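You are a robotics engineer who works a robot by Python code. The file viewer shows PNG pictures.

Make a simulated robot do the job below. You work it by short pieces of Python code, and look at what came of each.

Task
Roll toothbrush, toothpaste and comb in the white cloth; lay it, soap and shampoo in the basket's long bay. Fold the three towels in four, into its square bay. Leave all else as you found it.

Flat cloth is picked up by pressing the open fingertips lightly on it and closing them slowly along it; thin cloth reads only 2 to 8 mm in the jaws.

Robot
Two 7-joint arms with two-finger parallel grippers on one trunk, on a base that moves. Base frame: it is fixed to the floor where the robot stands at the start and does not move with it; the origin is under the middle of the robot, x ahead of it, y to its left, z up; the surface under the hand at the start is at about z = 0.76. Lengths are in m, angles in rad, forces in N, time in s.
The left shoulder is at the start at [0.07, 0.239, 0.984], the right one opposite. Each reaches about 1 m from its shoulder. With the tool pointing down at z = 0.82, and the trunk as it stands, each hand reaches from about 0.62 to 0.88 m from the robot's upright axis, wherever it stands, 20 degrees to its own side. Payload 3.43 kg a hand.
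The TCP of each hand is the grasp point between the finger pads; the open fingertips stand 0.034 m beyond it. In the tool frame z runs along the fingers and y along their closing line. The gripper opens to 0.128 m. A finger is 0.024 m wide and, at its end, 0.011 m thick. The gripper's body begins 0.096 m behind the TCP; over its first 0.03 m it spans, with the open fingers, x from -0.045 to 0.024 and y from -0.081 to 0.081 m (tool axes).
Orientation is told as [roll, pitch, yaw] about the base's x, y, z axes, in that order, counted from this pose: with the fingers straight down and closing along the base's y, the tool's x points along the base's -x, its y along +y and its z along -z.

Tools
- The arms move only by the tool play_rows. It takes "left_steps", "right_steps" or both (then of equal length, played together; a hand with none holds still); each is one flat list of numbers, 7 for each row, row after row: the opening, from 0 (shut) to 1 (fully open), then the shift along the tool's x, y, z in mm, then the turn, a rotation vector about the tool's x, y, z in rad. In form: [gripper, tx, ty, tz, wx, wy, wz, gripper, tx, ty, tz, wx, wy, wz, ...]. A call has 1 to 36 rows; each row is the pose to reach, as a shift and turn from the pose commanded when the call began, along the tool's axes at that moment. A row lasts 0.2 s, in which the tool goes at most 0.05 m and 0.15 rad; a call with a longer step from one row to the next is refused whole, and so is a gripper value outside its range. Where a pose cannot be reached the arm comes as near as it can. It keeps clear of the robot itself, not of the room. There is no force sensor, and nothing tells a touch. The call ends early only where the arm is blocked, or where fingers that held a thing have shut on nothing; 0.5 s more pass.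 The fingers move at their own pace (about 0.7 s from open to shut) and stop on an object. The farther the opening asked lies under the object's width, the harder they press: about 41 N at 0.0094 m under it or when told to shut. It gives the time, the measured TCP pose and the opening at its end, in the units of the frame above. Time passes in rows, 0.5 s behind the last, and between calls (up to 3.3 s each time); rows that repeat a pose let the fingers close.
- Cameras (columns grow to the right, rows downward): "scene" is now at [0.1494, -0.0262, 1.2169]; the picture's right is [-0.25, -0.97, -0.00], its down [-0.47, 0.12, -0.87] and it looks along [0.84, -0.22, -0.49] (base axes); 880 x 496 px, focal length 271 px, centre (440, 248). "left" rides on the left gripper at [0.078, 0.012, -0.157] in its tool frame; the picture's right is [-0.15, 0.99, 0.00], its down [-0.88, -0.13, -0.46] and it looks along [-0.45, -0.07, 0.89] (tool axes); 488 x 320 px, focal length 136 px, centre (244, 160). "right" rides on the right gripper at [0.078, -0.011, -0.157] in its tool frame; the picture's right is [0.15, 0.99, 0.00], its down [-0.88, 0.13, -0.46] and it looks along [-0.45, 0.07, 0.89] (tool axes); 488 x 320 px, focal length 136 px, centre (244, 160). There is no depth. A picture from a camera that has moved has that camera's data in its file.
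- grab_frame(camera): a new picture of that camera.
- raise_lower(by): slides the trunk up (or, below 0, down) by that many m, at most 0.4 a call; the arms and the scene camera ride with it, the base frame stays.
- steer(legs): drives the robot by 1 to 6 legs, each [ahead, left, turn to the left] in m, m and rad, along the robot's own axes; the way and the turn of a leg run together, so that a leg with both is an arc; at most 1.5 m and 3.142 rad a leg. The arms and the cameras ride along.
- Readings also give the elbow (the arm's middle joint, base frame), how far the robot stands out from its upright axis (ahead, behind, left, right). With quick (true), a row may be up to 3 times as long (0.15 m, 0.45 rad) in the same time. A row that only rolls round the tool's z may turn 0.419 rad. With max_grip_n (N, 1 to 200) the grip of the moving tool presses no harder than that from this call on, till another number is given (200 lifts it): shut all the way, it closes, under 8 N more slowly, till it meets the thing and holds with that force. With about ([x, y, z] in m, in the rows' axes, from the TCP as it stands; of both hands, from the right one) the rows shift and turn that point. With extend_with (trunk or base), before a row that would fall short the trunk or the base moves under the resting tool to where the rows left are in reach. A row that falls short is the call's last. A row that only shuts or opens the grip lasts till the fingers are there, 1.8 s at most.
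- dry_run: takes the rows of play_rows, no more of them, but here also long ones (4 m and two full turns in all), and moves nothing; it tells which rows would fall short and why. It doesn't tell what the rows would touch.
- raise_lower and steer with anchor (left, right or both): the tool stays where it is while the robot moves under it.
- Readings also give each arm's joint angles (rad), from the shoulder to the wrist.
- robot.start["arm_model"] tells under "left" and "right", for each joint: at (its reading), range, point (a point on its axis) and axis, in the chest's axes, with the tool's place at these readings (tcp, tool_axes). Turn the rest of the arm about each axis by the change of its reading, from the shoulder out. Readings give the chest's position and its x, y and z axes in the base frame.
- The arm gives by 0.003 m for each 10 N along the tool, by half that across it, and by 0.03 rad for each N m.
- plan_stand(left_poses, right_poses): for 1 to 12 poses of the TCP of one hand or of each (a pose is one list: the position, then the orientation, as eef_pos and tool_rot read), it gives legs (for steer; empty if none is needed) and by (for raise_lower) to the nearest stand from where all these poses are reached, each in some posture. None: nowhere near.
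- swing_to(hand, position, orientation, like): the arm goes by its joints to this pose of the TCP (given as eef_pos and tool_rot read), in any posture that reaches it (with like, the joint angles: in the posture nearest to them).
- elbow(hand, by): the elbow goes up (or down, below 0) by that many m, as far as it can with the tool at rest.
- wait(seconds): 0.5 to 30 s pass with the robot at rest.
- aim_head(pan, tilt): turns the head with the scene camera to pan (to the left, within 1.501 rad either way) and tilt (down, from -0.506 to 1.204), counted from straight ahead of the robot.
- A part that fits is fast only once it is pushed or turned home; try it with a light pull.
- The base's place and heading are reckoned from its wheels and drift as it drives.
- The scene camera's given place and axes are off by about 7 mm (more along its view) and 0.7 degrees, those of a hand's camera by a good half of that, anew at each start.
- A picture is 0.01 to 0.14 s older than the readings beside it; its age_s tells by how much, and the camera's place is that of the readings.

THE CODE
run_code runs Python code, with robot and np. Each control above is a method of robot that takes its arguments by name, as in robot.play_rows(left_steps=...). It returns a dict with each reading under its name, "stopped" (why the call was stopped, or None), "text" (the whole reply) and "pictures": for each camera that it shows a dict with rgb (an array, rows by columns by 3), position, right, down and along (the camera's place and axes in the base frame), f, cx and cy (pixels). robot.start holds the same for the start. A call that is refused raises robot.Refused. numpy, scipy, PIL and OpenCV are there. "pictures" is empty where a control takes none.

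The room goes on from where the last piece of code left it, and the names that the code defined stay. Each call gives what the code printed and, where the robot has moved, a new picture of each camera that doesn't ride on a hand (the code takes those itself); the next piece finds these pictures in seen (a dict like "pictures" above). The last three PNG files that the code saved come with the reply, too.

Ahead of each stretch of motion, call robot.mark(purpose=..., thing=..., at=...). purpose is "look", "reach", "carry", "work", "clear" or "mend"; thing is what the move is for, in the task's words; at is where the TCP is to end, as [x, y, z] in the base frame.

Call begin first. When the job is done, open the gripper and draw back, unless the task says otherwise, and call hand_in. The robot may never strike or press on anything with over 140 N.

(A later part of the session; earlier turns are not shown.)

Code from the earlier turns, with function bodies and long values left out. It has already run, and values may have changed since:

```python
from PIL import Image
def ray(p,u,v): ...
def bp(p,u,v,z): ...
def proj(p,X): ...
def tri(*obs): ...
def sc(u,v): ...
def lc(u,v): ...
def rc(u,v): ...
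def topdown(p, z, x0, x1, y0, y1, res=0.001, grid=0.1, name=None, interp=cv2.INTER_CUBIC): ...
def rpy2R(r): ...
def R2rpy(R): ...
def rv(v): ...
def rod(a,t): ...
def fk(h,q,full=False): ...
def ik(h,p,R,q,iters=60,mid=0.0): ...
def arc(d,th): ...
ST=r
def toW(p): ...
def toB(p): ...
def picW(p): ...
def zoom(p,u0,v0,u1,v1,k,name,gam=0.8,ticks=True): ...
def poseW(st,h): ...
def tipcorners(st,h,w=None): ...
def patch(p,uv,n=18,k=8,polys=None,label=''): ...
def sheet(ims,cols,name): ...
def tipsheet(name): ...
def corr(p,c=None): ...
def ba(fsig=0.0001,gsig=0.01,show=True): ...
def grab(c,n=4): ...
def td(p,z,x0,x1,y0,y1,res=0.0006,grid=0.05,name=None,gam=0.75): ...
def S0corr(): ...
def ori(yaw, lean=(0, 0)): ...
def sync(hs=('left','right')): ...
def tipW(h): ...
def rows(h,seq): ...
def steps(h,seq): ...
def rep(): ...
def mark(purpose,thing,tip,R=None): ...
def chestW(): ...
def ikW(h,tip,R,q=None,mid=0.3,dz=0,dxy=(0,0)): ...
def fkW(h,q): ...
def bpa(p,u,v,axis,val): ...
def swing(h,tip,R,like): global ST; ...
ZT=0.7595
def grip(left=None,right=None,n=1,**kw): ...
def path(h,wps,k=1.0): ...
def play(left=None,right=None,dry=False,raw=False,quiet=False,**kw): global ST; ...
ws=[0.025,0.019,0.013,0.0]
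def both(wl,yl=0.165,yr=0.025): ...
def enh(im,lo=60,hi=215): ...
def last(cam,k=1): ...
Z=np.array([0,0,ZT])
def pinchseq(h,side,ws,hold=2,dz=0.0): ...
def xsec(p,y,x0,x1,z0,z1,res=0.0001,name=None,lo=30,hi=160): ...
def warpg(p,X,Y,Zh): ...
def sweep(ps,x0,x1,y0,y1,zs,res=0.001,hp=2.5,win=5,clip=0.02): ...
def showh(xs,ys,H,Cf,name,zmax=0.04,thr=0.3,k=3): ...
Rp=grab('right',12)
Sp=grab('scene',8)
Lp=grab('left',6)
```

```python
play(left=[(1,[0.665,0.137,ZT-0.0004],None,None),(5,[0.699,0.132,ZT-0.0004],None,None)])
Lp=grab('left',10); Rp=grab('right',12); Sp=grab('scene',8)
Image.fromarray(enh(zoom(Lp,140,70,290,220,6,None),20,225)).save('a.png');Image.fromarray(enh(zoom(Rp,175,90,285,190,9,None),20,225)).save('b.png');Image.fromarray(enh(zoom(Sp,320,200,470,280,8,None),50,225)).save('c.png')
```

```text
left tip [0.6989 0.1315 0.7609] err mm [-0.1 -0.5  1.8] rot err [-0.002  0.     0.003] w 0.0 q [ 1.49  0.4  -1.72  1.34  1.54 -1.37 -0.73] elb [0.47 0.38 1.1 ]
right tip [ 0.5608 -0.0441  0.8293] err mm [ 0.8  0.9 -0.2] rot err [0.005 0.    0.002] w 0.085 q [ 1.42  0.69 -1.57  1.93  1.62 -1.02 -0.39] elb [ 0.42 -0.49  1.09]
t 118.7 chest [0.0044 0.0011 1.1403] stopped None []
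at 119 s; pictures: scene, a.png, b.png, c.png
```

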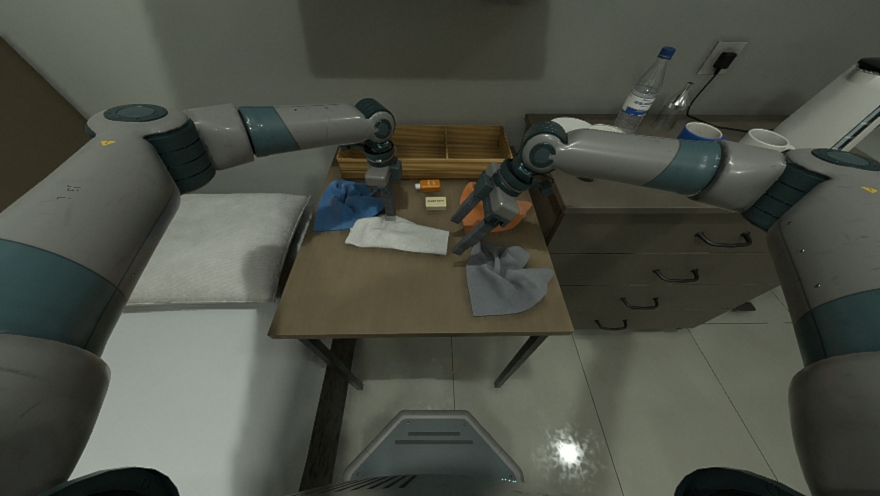

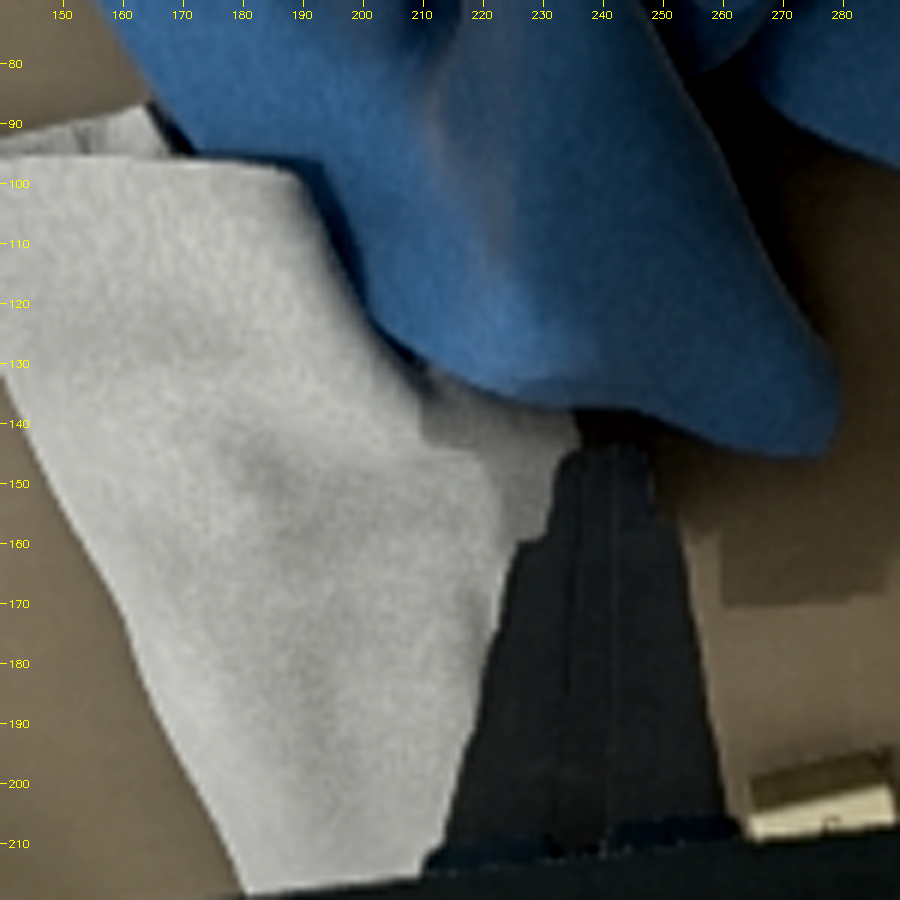

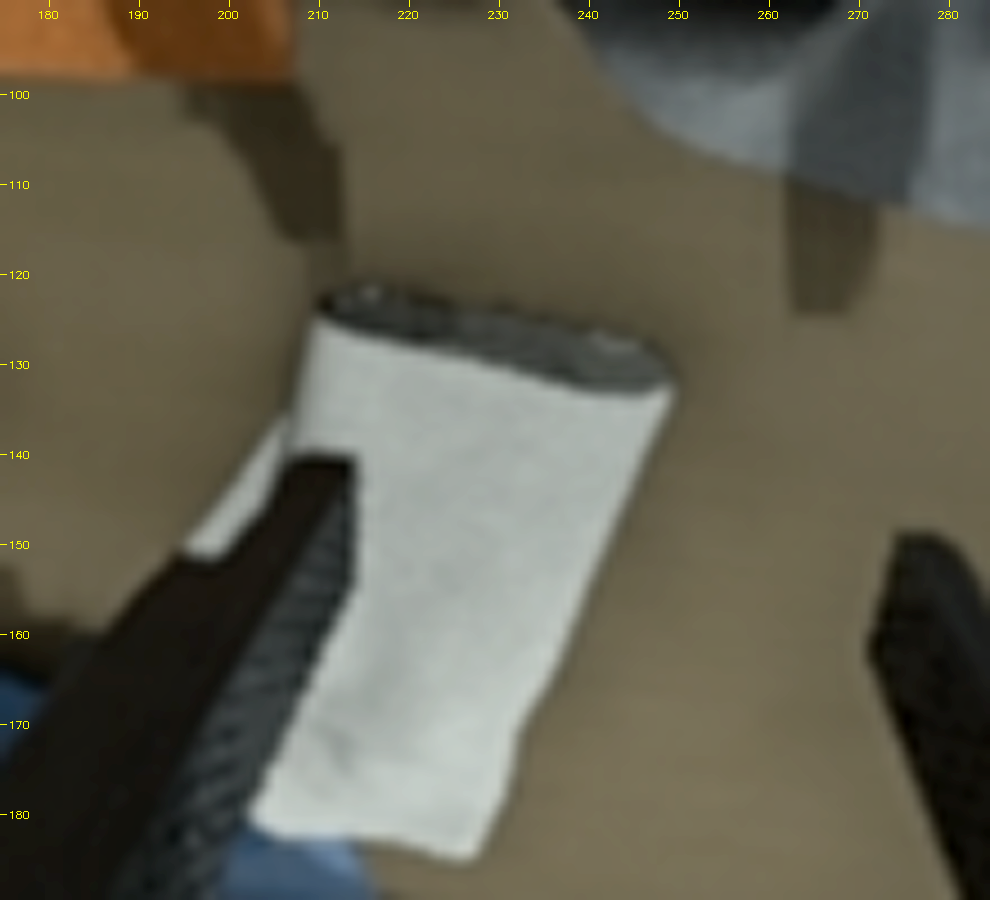

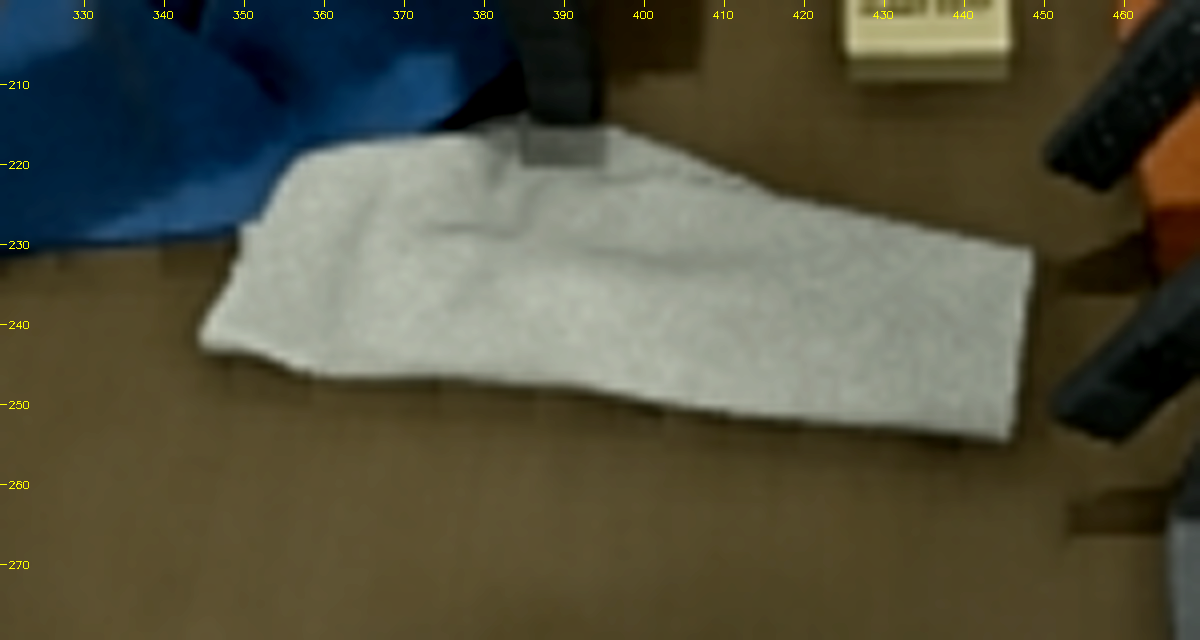

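```python
Image.fromarray(enh(td(Sp,ZT+0.004,0.54,0.74,-0.07,0.28,res=0.0003,grid=0.02),40,215)).save('c.png')
mark('mend','white cloth',[0.668,0.112,ZT])
play(left=[(2,[0.697,0.13,ZT+0.022],None,0.0),(3,[0.671,0.113,ZT+0.022],ori(-100),0.03)])
Lp=grab('left',10)
Image.fromarray(enh(td(Lp,ZT+0.003,0.54,0.74,-0.07,0.28,res=0.0003,grid=0.02),40,215)).save('a.png')
```

```text
left tip [0.6712 0.1128 0.7819] err mm [ 0.2 -0.2  0.4] rot err [-0.    -0.002  0.   ] w 0.0299 q [ 1.51  0.42 -1.71  1.46  1.53 -1.4  -0.69] elb [0.47 0.39 1.11]
right tip [ 0.561  -0.0441  0.8291] err mm [ 1.   0.9 -0.4] rot err [0.005 0.    0.002] w 0.085 q [ 1.42  0.69 -1.57  1.93  1.62 -1.02 -0.39] elb [ 0.42 -0.49  1.09]
t 120.9 chest [0.0049 0.0011 1.1403] stopped None []
at 121 s; pictures: scene, c.png, a.png
```

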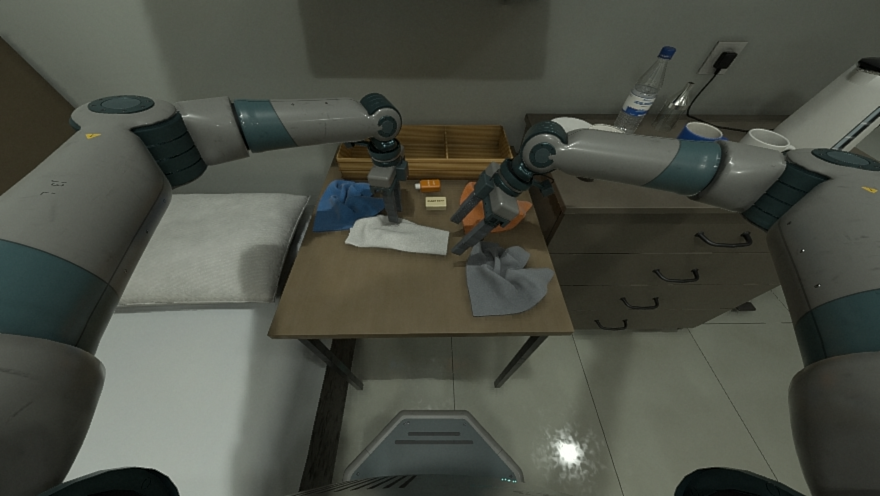

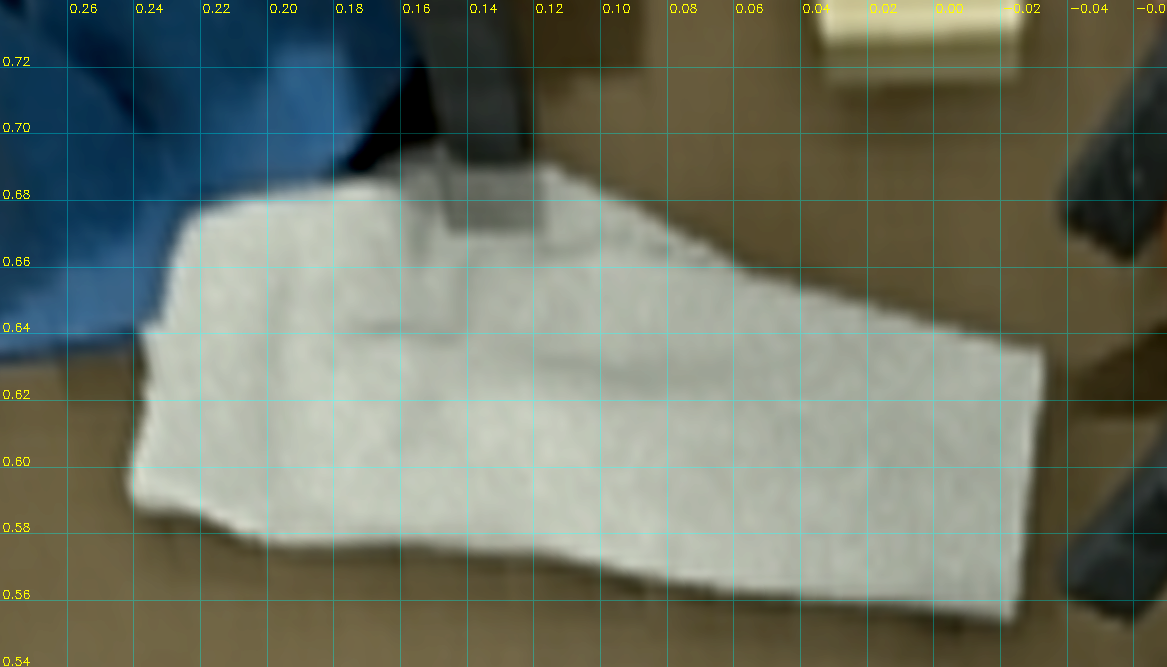

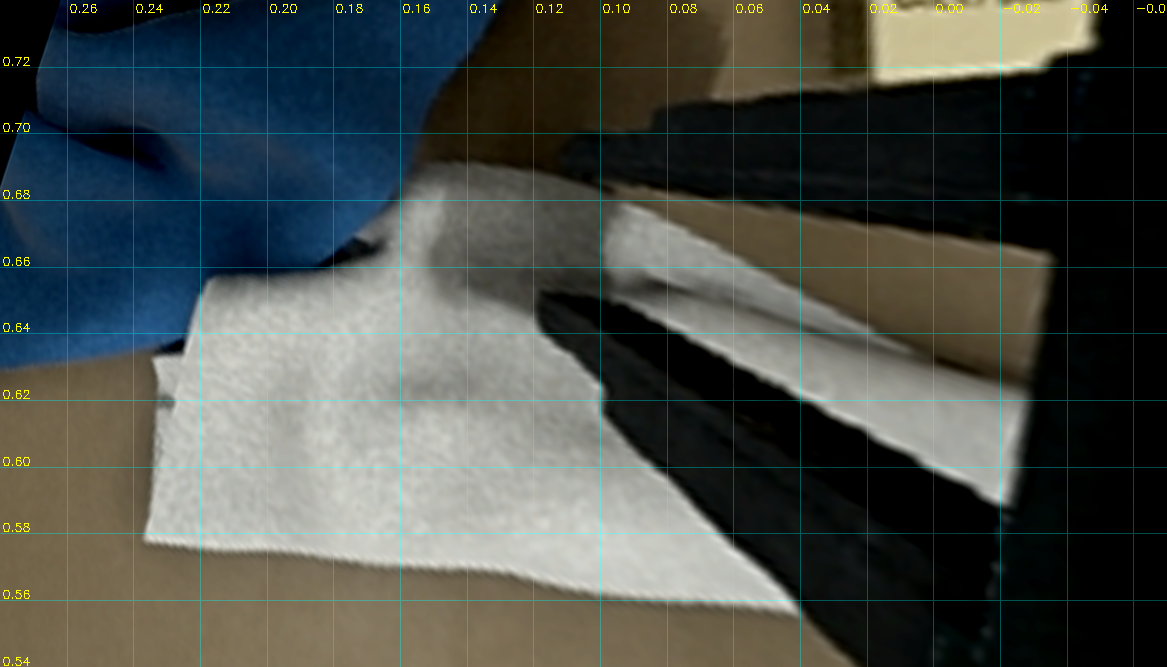

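```python
play(left=[(3,[0.670,0.124,ZT+0.0],ori(-97),None)],quiet=True)
play(left=pinchseq('left',-1,ws),raw=True)
if ST['left_gripper_width']>0.001:
    play(left=[(3,[0.648,0.122,ZT+0.045],ori(-97,(-4,0)),None),(3,[0.605,0.118,ZT+0.085],ori(-96,(-10,0)),None),(3,[0.55,0.115,ZT+0.09],ori(-95,(-16,0)),None),(4,[0.495,0.115,ZT+0.055],ori(-95,(-20,0)),None)],
         right=[(13,[0.59,-0.06,ZT+0.08],ori(85,(0,-15)),0.06)])
Lp=grab('left',10); Rp=grab('right',12); Sp=grab('scene',8)
Image.fromarray(enh(zoom(Lp,180,50,350,220,6,None),20,225)).save('a.png');Image.fromarray(enh(zoom(Rp,190,100,340,220,7,None),20,225)).save('b.png');Image.fromarray(enh(zoom(Sp,320,200,470,300,8,None),50,225)).save('c.png')
```

```text
left tip [0.6573 0.1259 0.761 ] err mm [-0.4  0.4  1.5] rot err [ 0.002 -0.     0.004] w 0.0026 q [ 1.5   0.45 -1.74  1.52  1.51 -1.37 -0.61] elb [0.47 0.4  1.1 ]
right tip [ 0.5609 -0.044   0.8292] err mm [ 0.9  1.  -0.3] rot err [0.005 0.    0.002] w 0.085 q [ 1.42  0.69 -1.57  1.93  1.62 -1.02 -0.39] elb [ 0.42 -0.49  1.09]
t 128.6 chest [0.0045 0.0012 1.1385] stopped None []
left tip [0.4949 0.1158 0.8146] err mm [-0.1  0.8  0.1] rot err [-0.002  0.002 -0.   ] w 0.0026 q [ 1.56  0.57 -1.8   2.37  1.05 -1.5   0.2 ] elb [0.45 0.45 1.13]
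right tip [ 0.5895 -0.0594  0.8391] err mm [-0.5  0.6 -0.4] rot err [ 0.001 -0.     0.001] w 0.0589 q [ 1.55  0.56 -1.65  1.81  1.61 -1.24 -0.25] elb [ 0.45 -0.44  1.13]
t 132.9 chest [0.0044 0.0016 1.1419] stopped None []
at 133 s; pictures: scene, a.png, b.png, c.png
```

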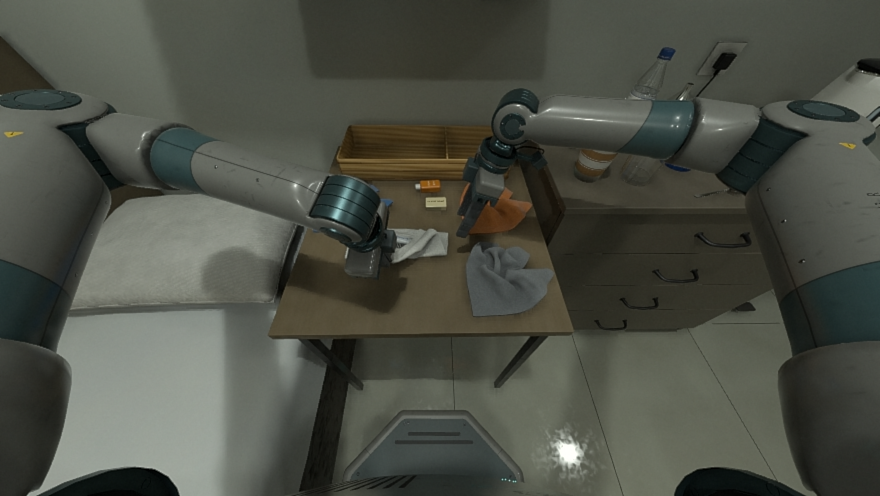

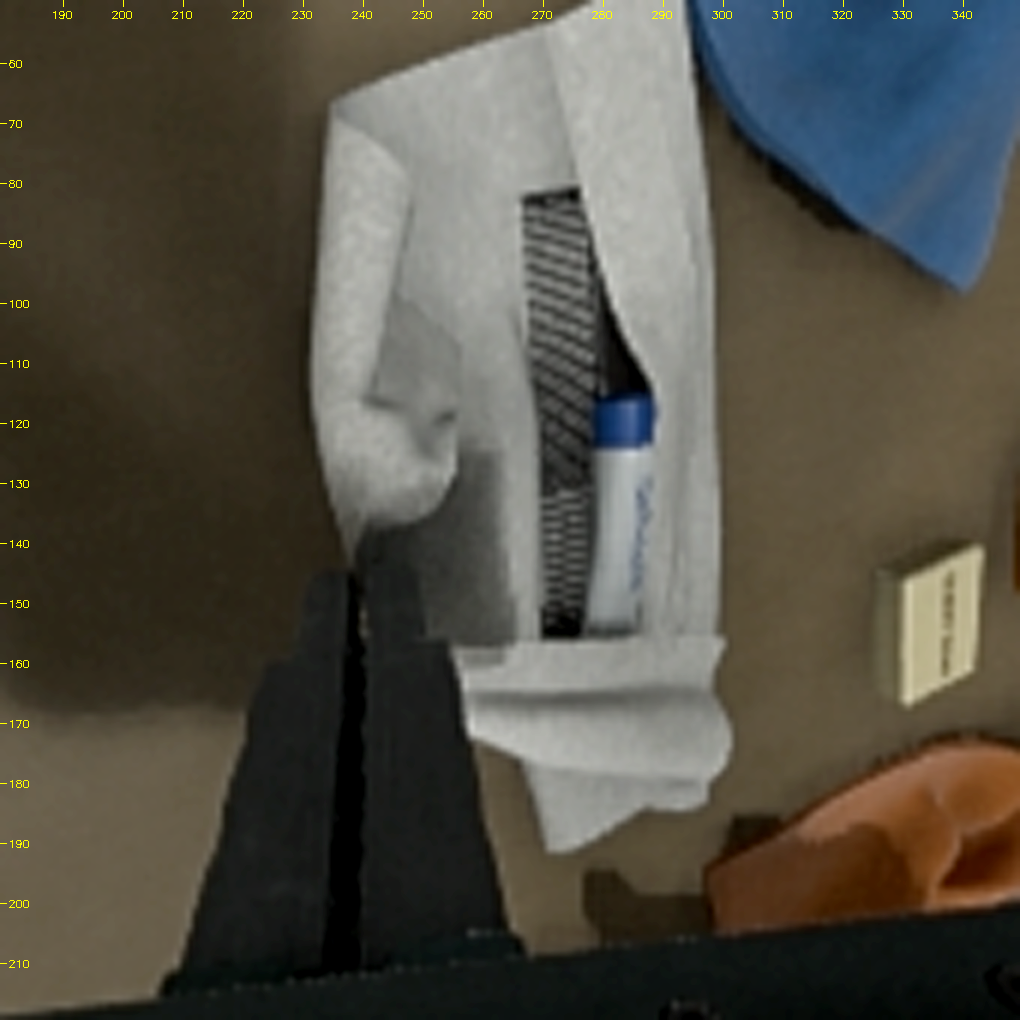

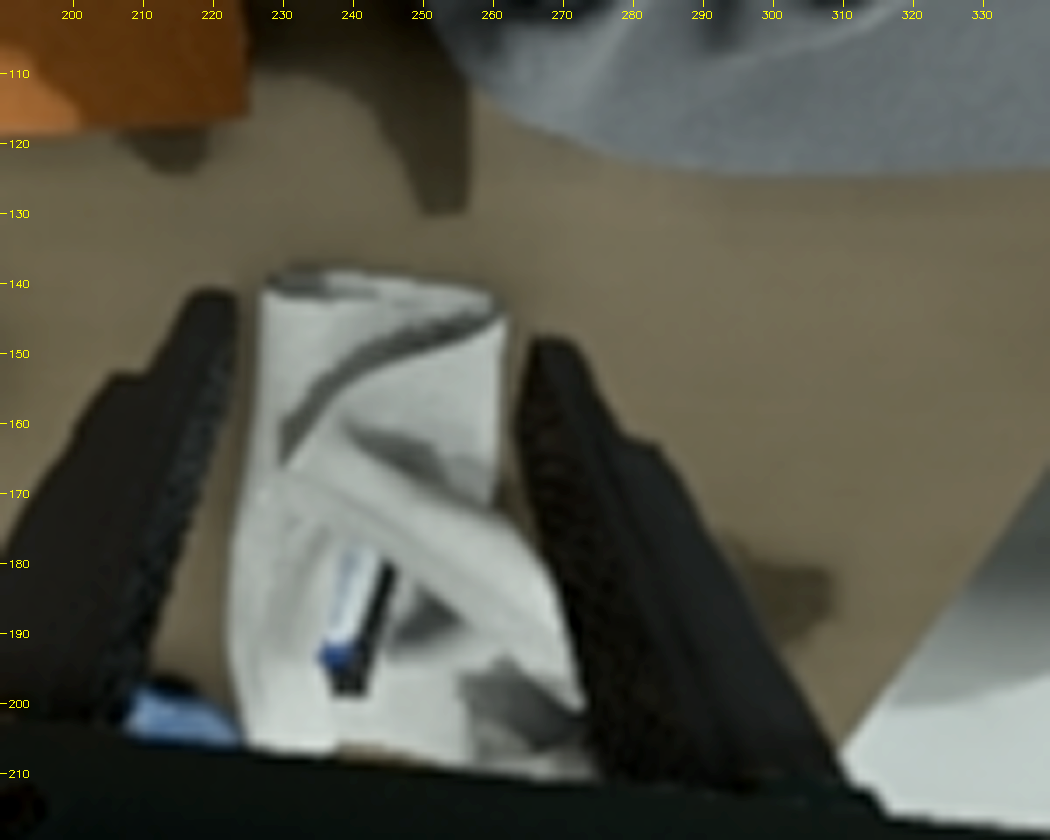

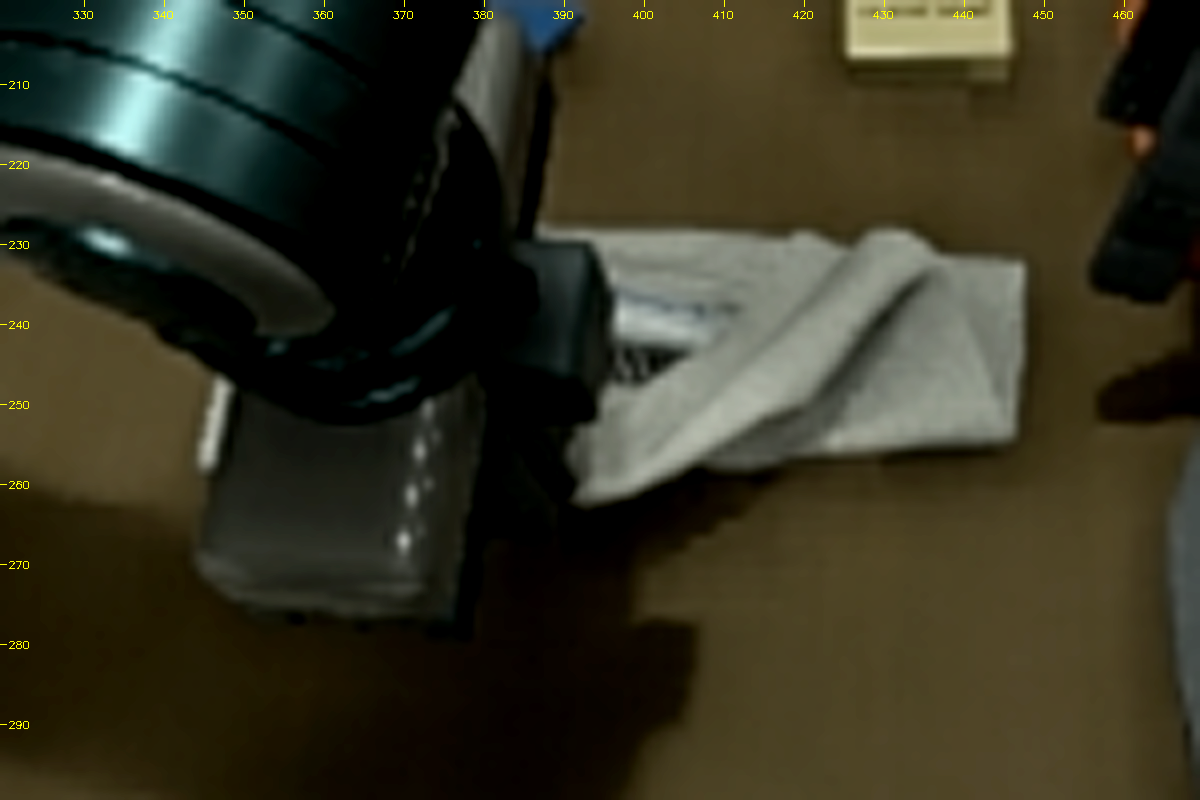

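```python
for nm,obs in [('ridge end',[(Lp,301.5,176),(Rp,232,163),(Sp,433,229)]),('corner',[(Lp,300.5,155.5),(Sp,420,228.5)]),('near fold R',[(Lp,271,191.5),(Rp,262,144.5),(Sp,446.5,254.5)]),('far fold R',[(Lp,297.5,183),(Rp,227,141),(Sp,447.5,232)]),('cap',[(Lp,283.5,119),(Rp,237.5,193.5)]),('comb near L',[(Lp,266.5,82),(Rp,241.5,199)])]:
    X,e=tri(*obs); print(nm,X-Z,e)
Image.fromarray(enh(td(Lp,ZT+0.02,0.46,0.68,-0.07,0.28,res=0.0003,grid=0.02),40,215)).save('a.png')
Image.fromarray(enh(td(Rp,ZT+0.03,0.46,0.68,-0.07,0.28,res=0.0003,grid=0.02),40,215)).save('b.png')
```

```text
ridge end [0.6106 0.0078 0.0403] [array([-0.9, -0.3]), array([-0.3,  0.7]), array([ 0.6, -0.3])]
corner [0.6255 0.0441 0.0242] [array([-0.2, -0. ]), array([ 0. , -0.1])]
near fold R [ 0.5503 -0.0248  0.0122] [array([-0.,  0.]), array([ 0.3, -0.4]), array([-0.3, -0.3])]
far fold R [ 0.6206 -0.0303  0.0166] [array([ 0.2, -0.5]), array([0.5, 0.2]), array([ 0.5, -0. ])]
cap [0.5947 0.131  0.0261] [array([ 1. , -0.5]), array([ 0.6, -0.4])]
comb near L [0.5825 0.1941 0.004 ] [array([ 0.4, -0.3]), array([ 0.2, -0.1])]
at 133 s; pictures: a.png, b.png
```

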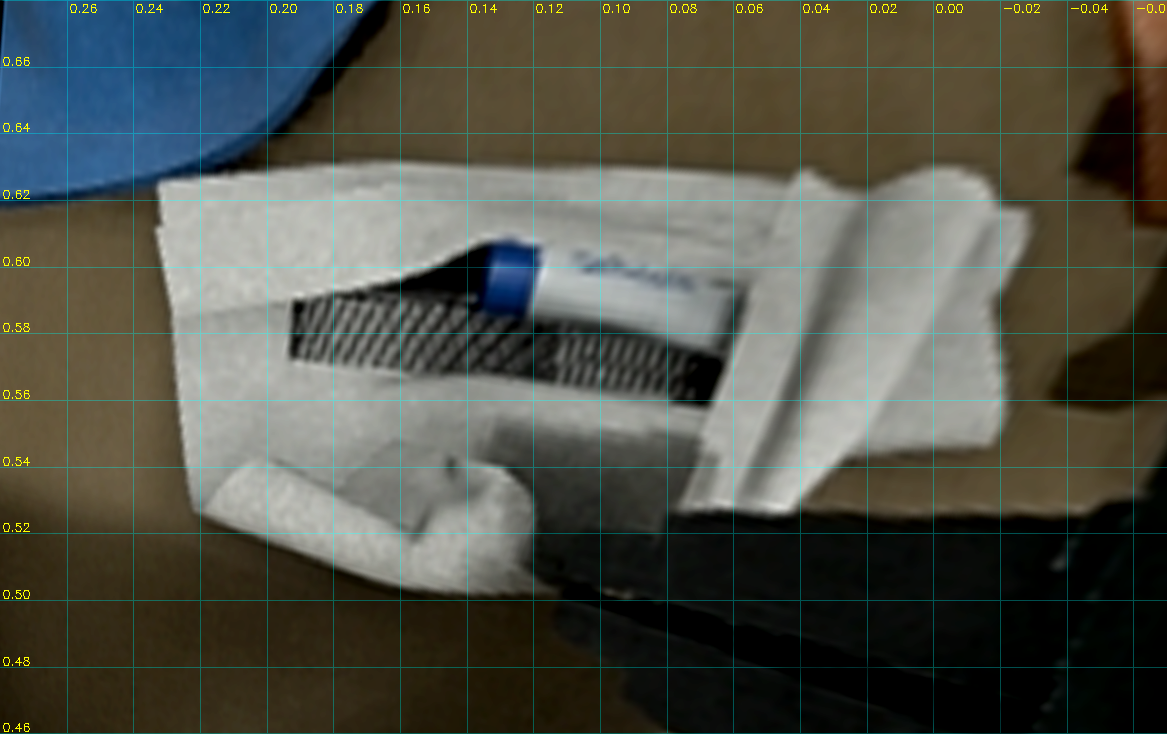

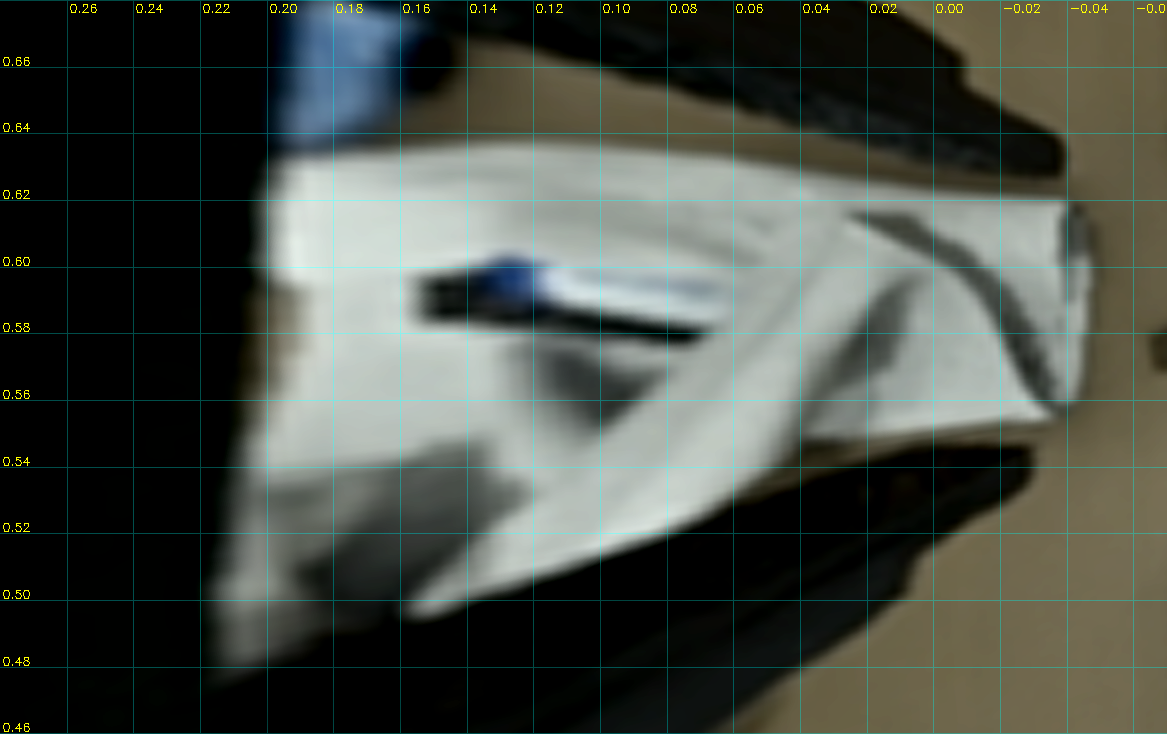

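```python
mark('mend','white cloth',[0.602,0.014,ZT+0.027])
play(right=[(8,[0.602,0.008,ZT+0.065],ori(140),0.04),(3,[0.602,0.013,ZT+0.0275],ori(143),None)],quiet=True)
Rp=grab('right',6); Image.fromarray(enh(zoom(Rp,180,90,320,210,7,None),20,225)).save('a.png')
play(right=pinchseq('right',0,[0.03,0.02,0.012,0.0],hold=1),raw=True)
Rp=grab('right',6); Image.fromarray(enh(zoom(Rp,180,90,320,210,7,None),20,225)).save('b.png')
```

```text
left tip [0.4948 0.1162 0.8147] err mm [-0.2  1.2  0.2] rot err [-0.002  0.002 -0.   ] w 0.0026 q [ 1.56  0.57 -1.8   2.37  1.05 -1.5   0.2 ] elb [0.45 0.45 1.13]
right tip [0.6019 0.0141 0.7872] err mm [-0.1  1.1  0.2] rot err [ 0.006 -0.004 -0.002] w 0.0023 q [ 1.54  0.23 -1.75  1.58  1.54 -1.38 -1.14] elb [ 0.49 -0.3   1.12]
t 138.1 chest [0.0046 0.0023 1.1398] stopped None []
at 138 s; pictures: scene, a.png, b.png
```

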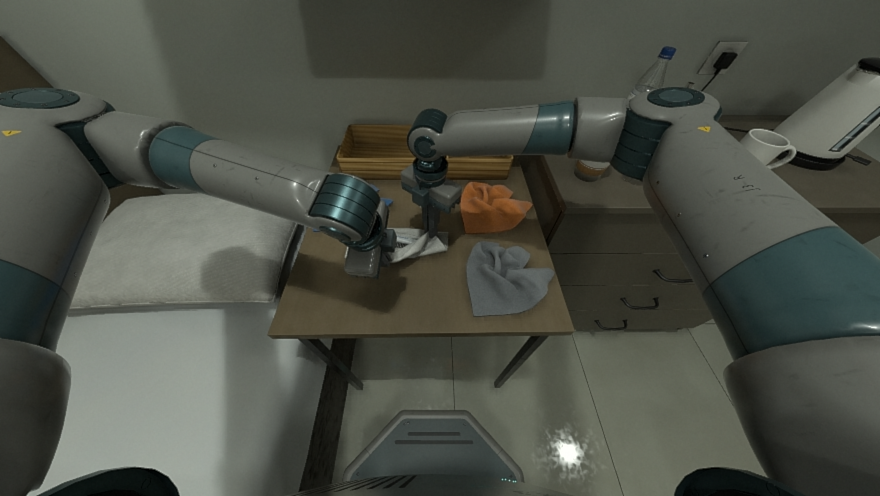

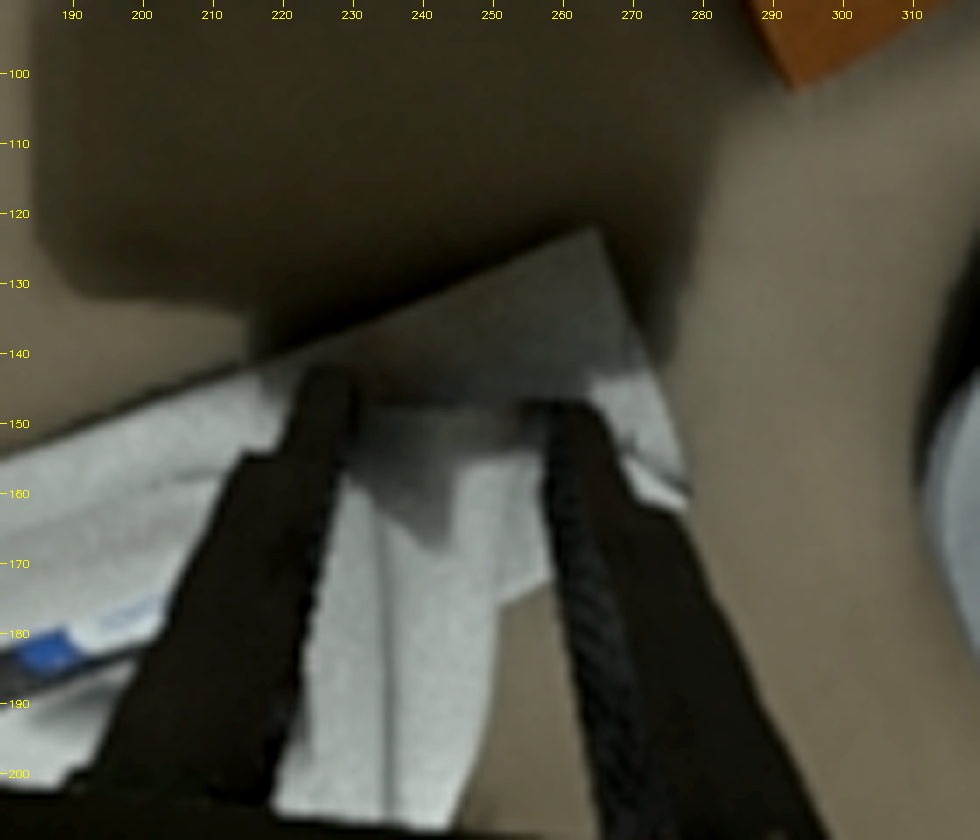

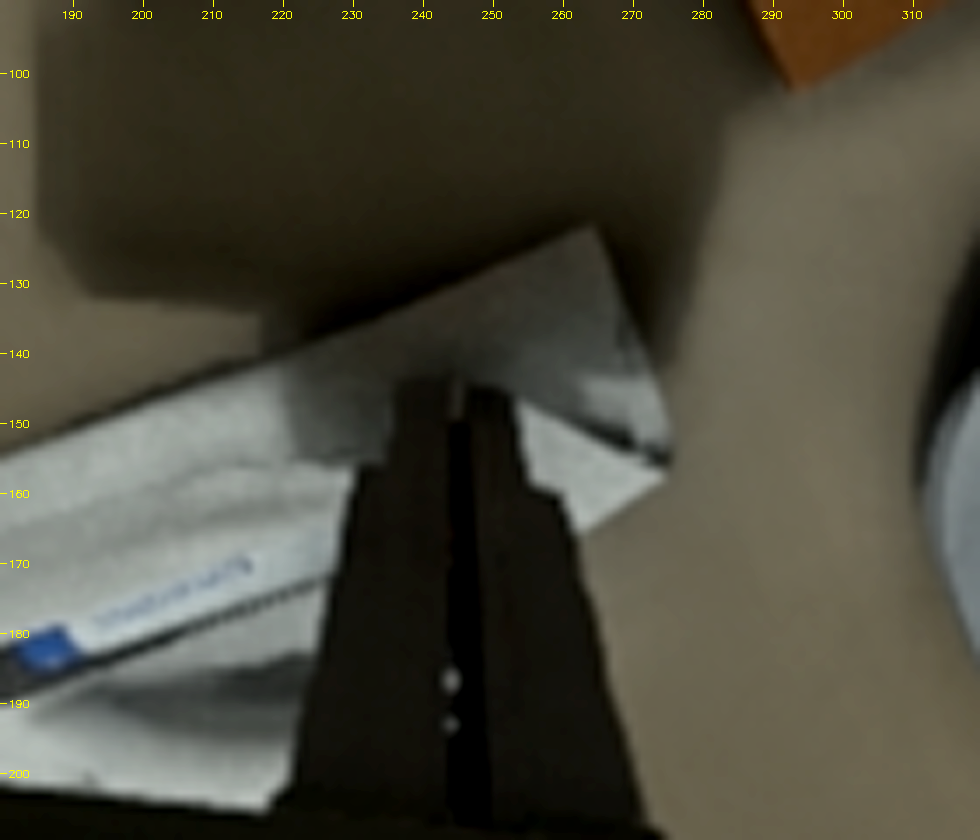

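```python
play(right=[(3,[0.583,0.0,ZT+0.062],ori(128),None),(4,[0.53,-0.018,ZT+0.066],ori(103),None),(4,[0.474,-0.022,ZT+0.025],ori(85),None)],
     left=[(7,[0.485,0.122,ZT+0.05],ori(-95,(-10,3)),None),(4,[0.474,0.125,ZT+0.025],ori(-95,(0,3)),None)])
Lp=grab('left',10); Rp=grab('right',12); Sp=grab('scene',8)
Image.fromarray(enh(td(Lp,ZT+0.012,0.42,0.68,-0.07,0.28,res=0.0003,grid=0.02),40,215)).save('a.png')
Image.fromarray(enh(td(Rp,ZT+0.012,0.42,0.68,-0.07,0.28,res=0.0003,grid=0.02),40,215)).save('b.png')
Image.fromarray(enh(zoom(Sp,320,200,470,300,8,None),50,225)).save('c.png')
```

```text
left tip [0.4734 0.1262 0.7845] err mm [-0.6  1.2  0. ] rot err [-0.    -0.002 -0.005] w 0.0026 q [ 1.52  0.64 -1.76  2.18  1.4  -1.36 -0.1 ] elb [0.43 0.47 1.12]
right tip [ 0.474  -0.0213  0.7839] err mm [-0.   0.7 -0.6] rot err [ 0.002  0.002 -0.002] w 0.0023 q [ 1.54  0.35 -1.78  2.04  1.44 -1.38  0.23] elb [ 0.48 -0.35  1.12]
t 140.9 chest [0.0044 0.0022 1.1398] stopped None []
at 141 s; pictures: scene, a.png, b.png, c.png
```

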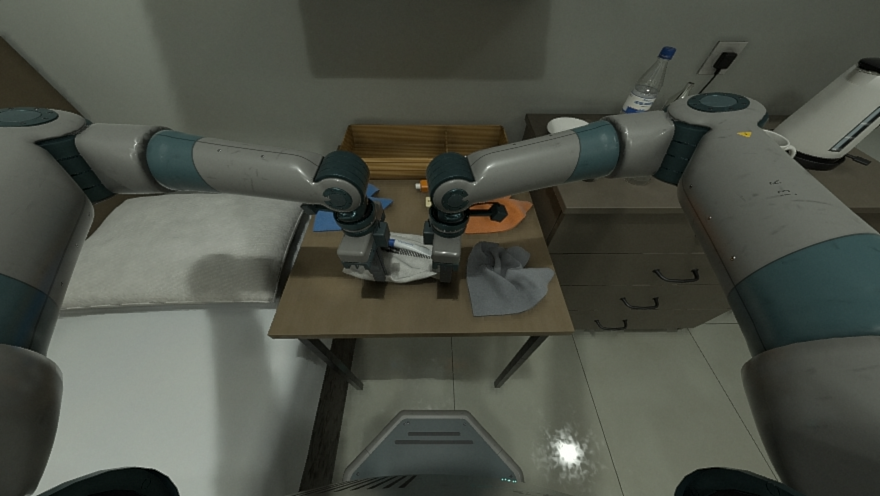

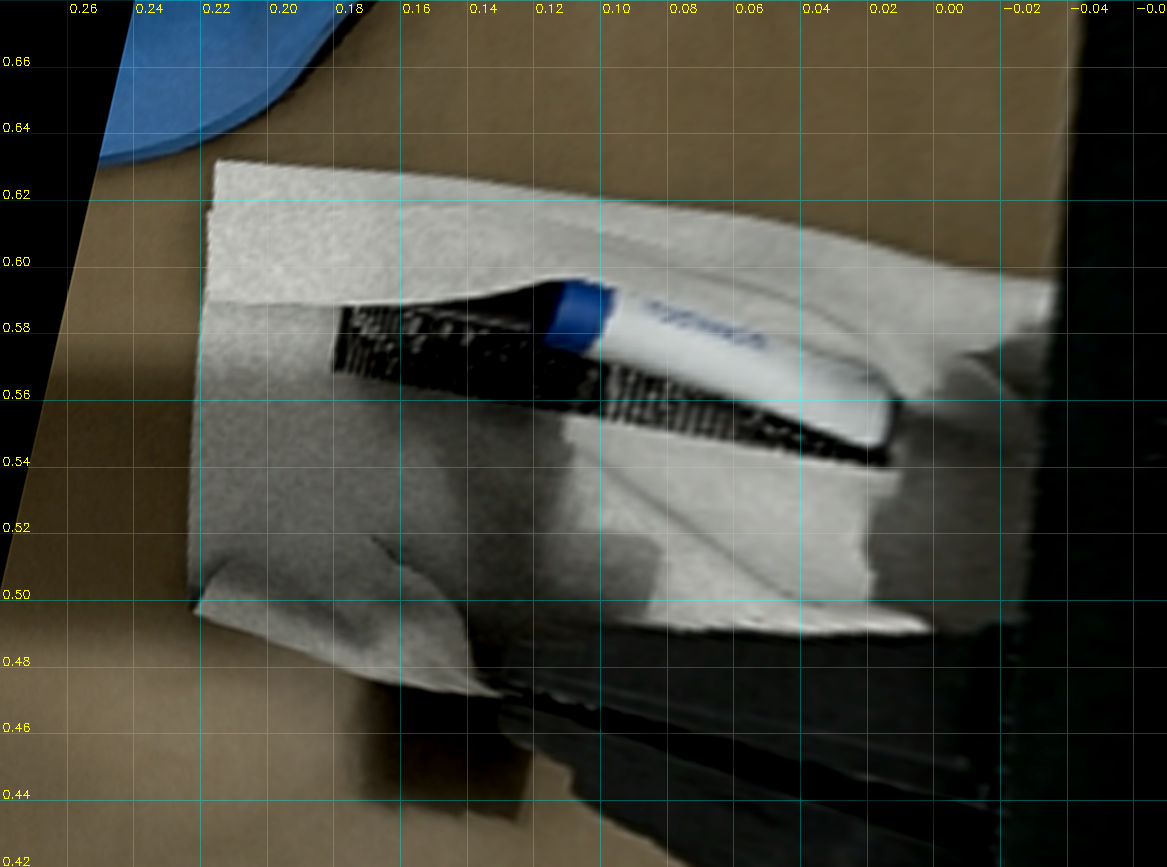

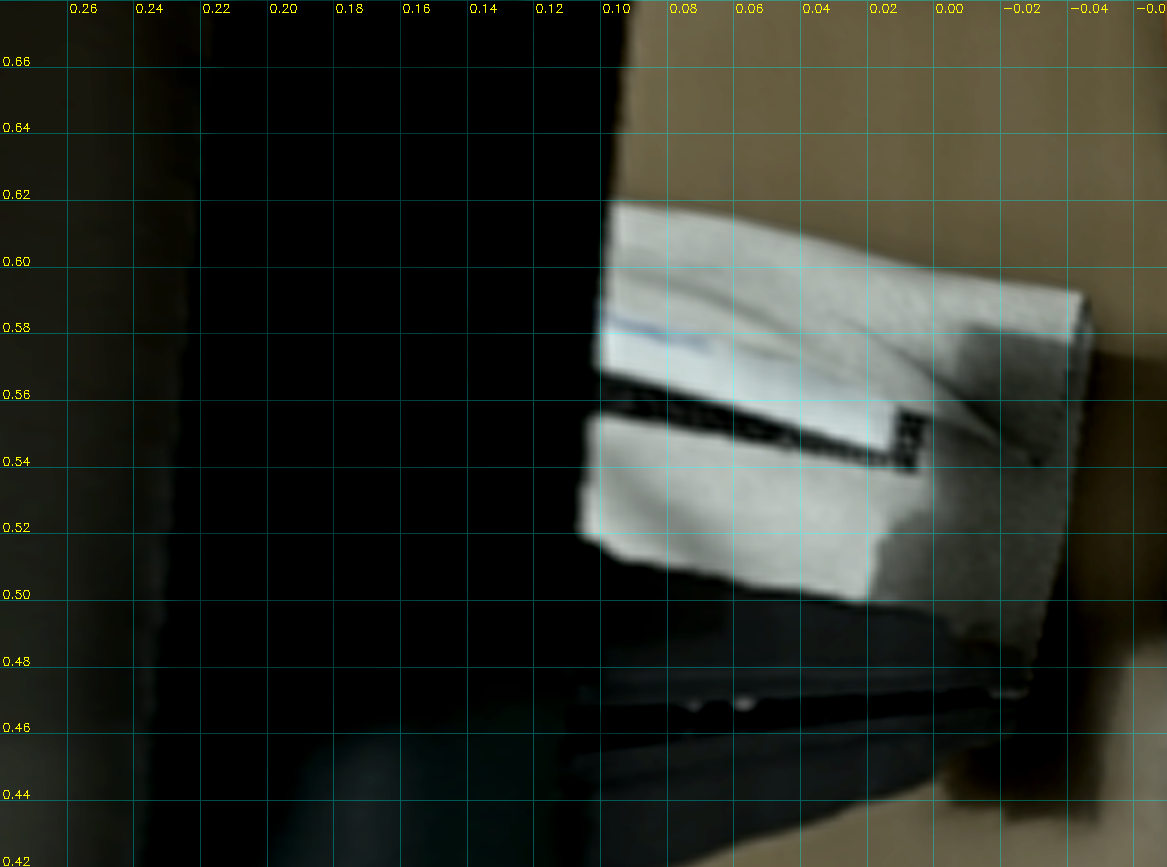

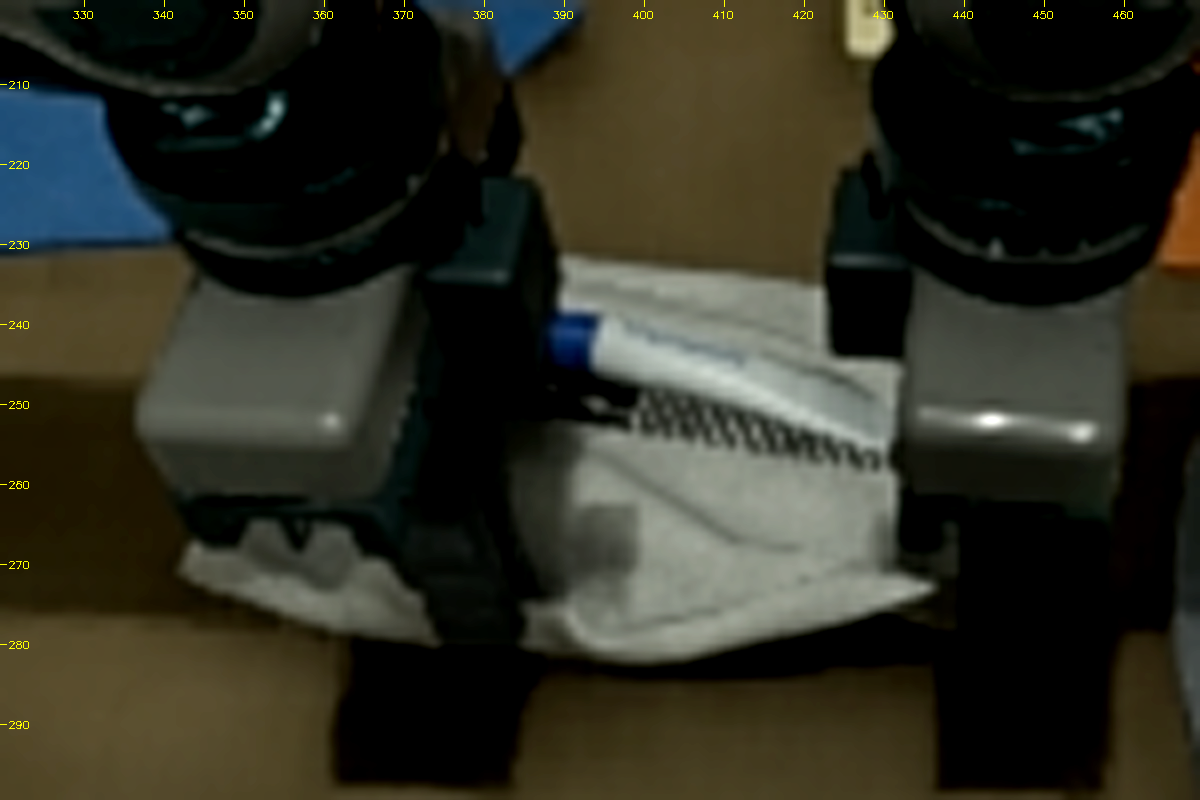

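```python
mark('clear','white cloth',[0.48,0.2,ZT+0.07])
play(right=[(2,[0.474,-0.022,ZT+0.028],ori(85,(-10,0)),0.04),(5,[0.49,-0.06,ZT+0.075],ori(85),0.05)],
     left=[(2,[0.472,0.125,ZT+0.028],ori(-95,(-10,3)),0.04),(5,[0.50,0.215,ZT+0.075],ori(-95),0.05)])
Lp=grab('left',10); Rp=grab('right',12); Sp=grab('scene',8)
def tds(ps,z,x0,x1,y0,y1,res=0.0003,lo=40,hi=215,grid=0.02):
    for p,n in zip(ps,'abc'): Image.fromarray(enh(td(p,ZT+z,x0,x1,y0,y1,res=res,grid=grid),lo,hi)).save(n+'.png')
tds([Lp,Rp,Sp],0.01,0.42,0.68,-0.07,0.28)
```

```text
left tip [0.4998 0.216  0.835 ] err mm [-0.2  1.   0.5] rot err [-0.002 -0.004 -0.002] w 0.0484 q [ 1.63  0.82 -1.76  2.15  1.52 -1.42 -0.32] elb [0.38 0.53 1.16]
right tip [ 0.4897 -0.0591  0.834 ] err mm [-0.3  0.9 -0.5] rot err [-0.    -0.005  0.001] w 0.0484 q [ 1.62  0.44 -1.75  2.07  1.53 -1.41  0.14] elb [ 0.47 -0.39  1.16]
t 143.4 chest [0.0043 0.0024 1.1451] stopped None []
at 143 s; pictures: scene, a.png, b.png, c.png
```

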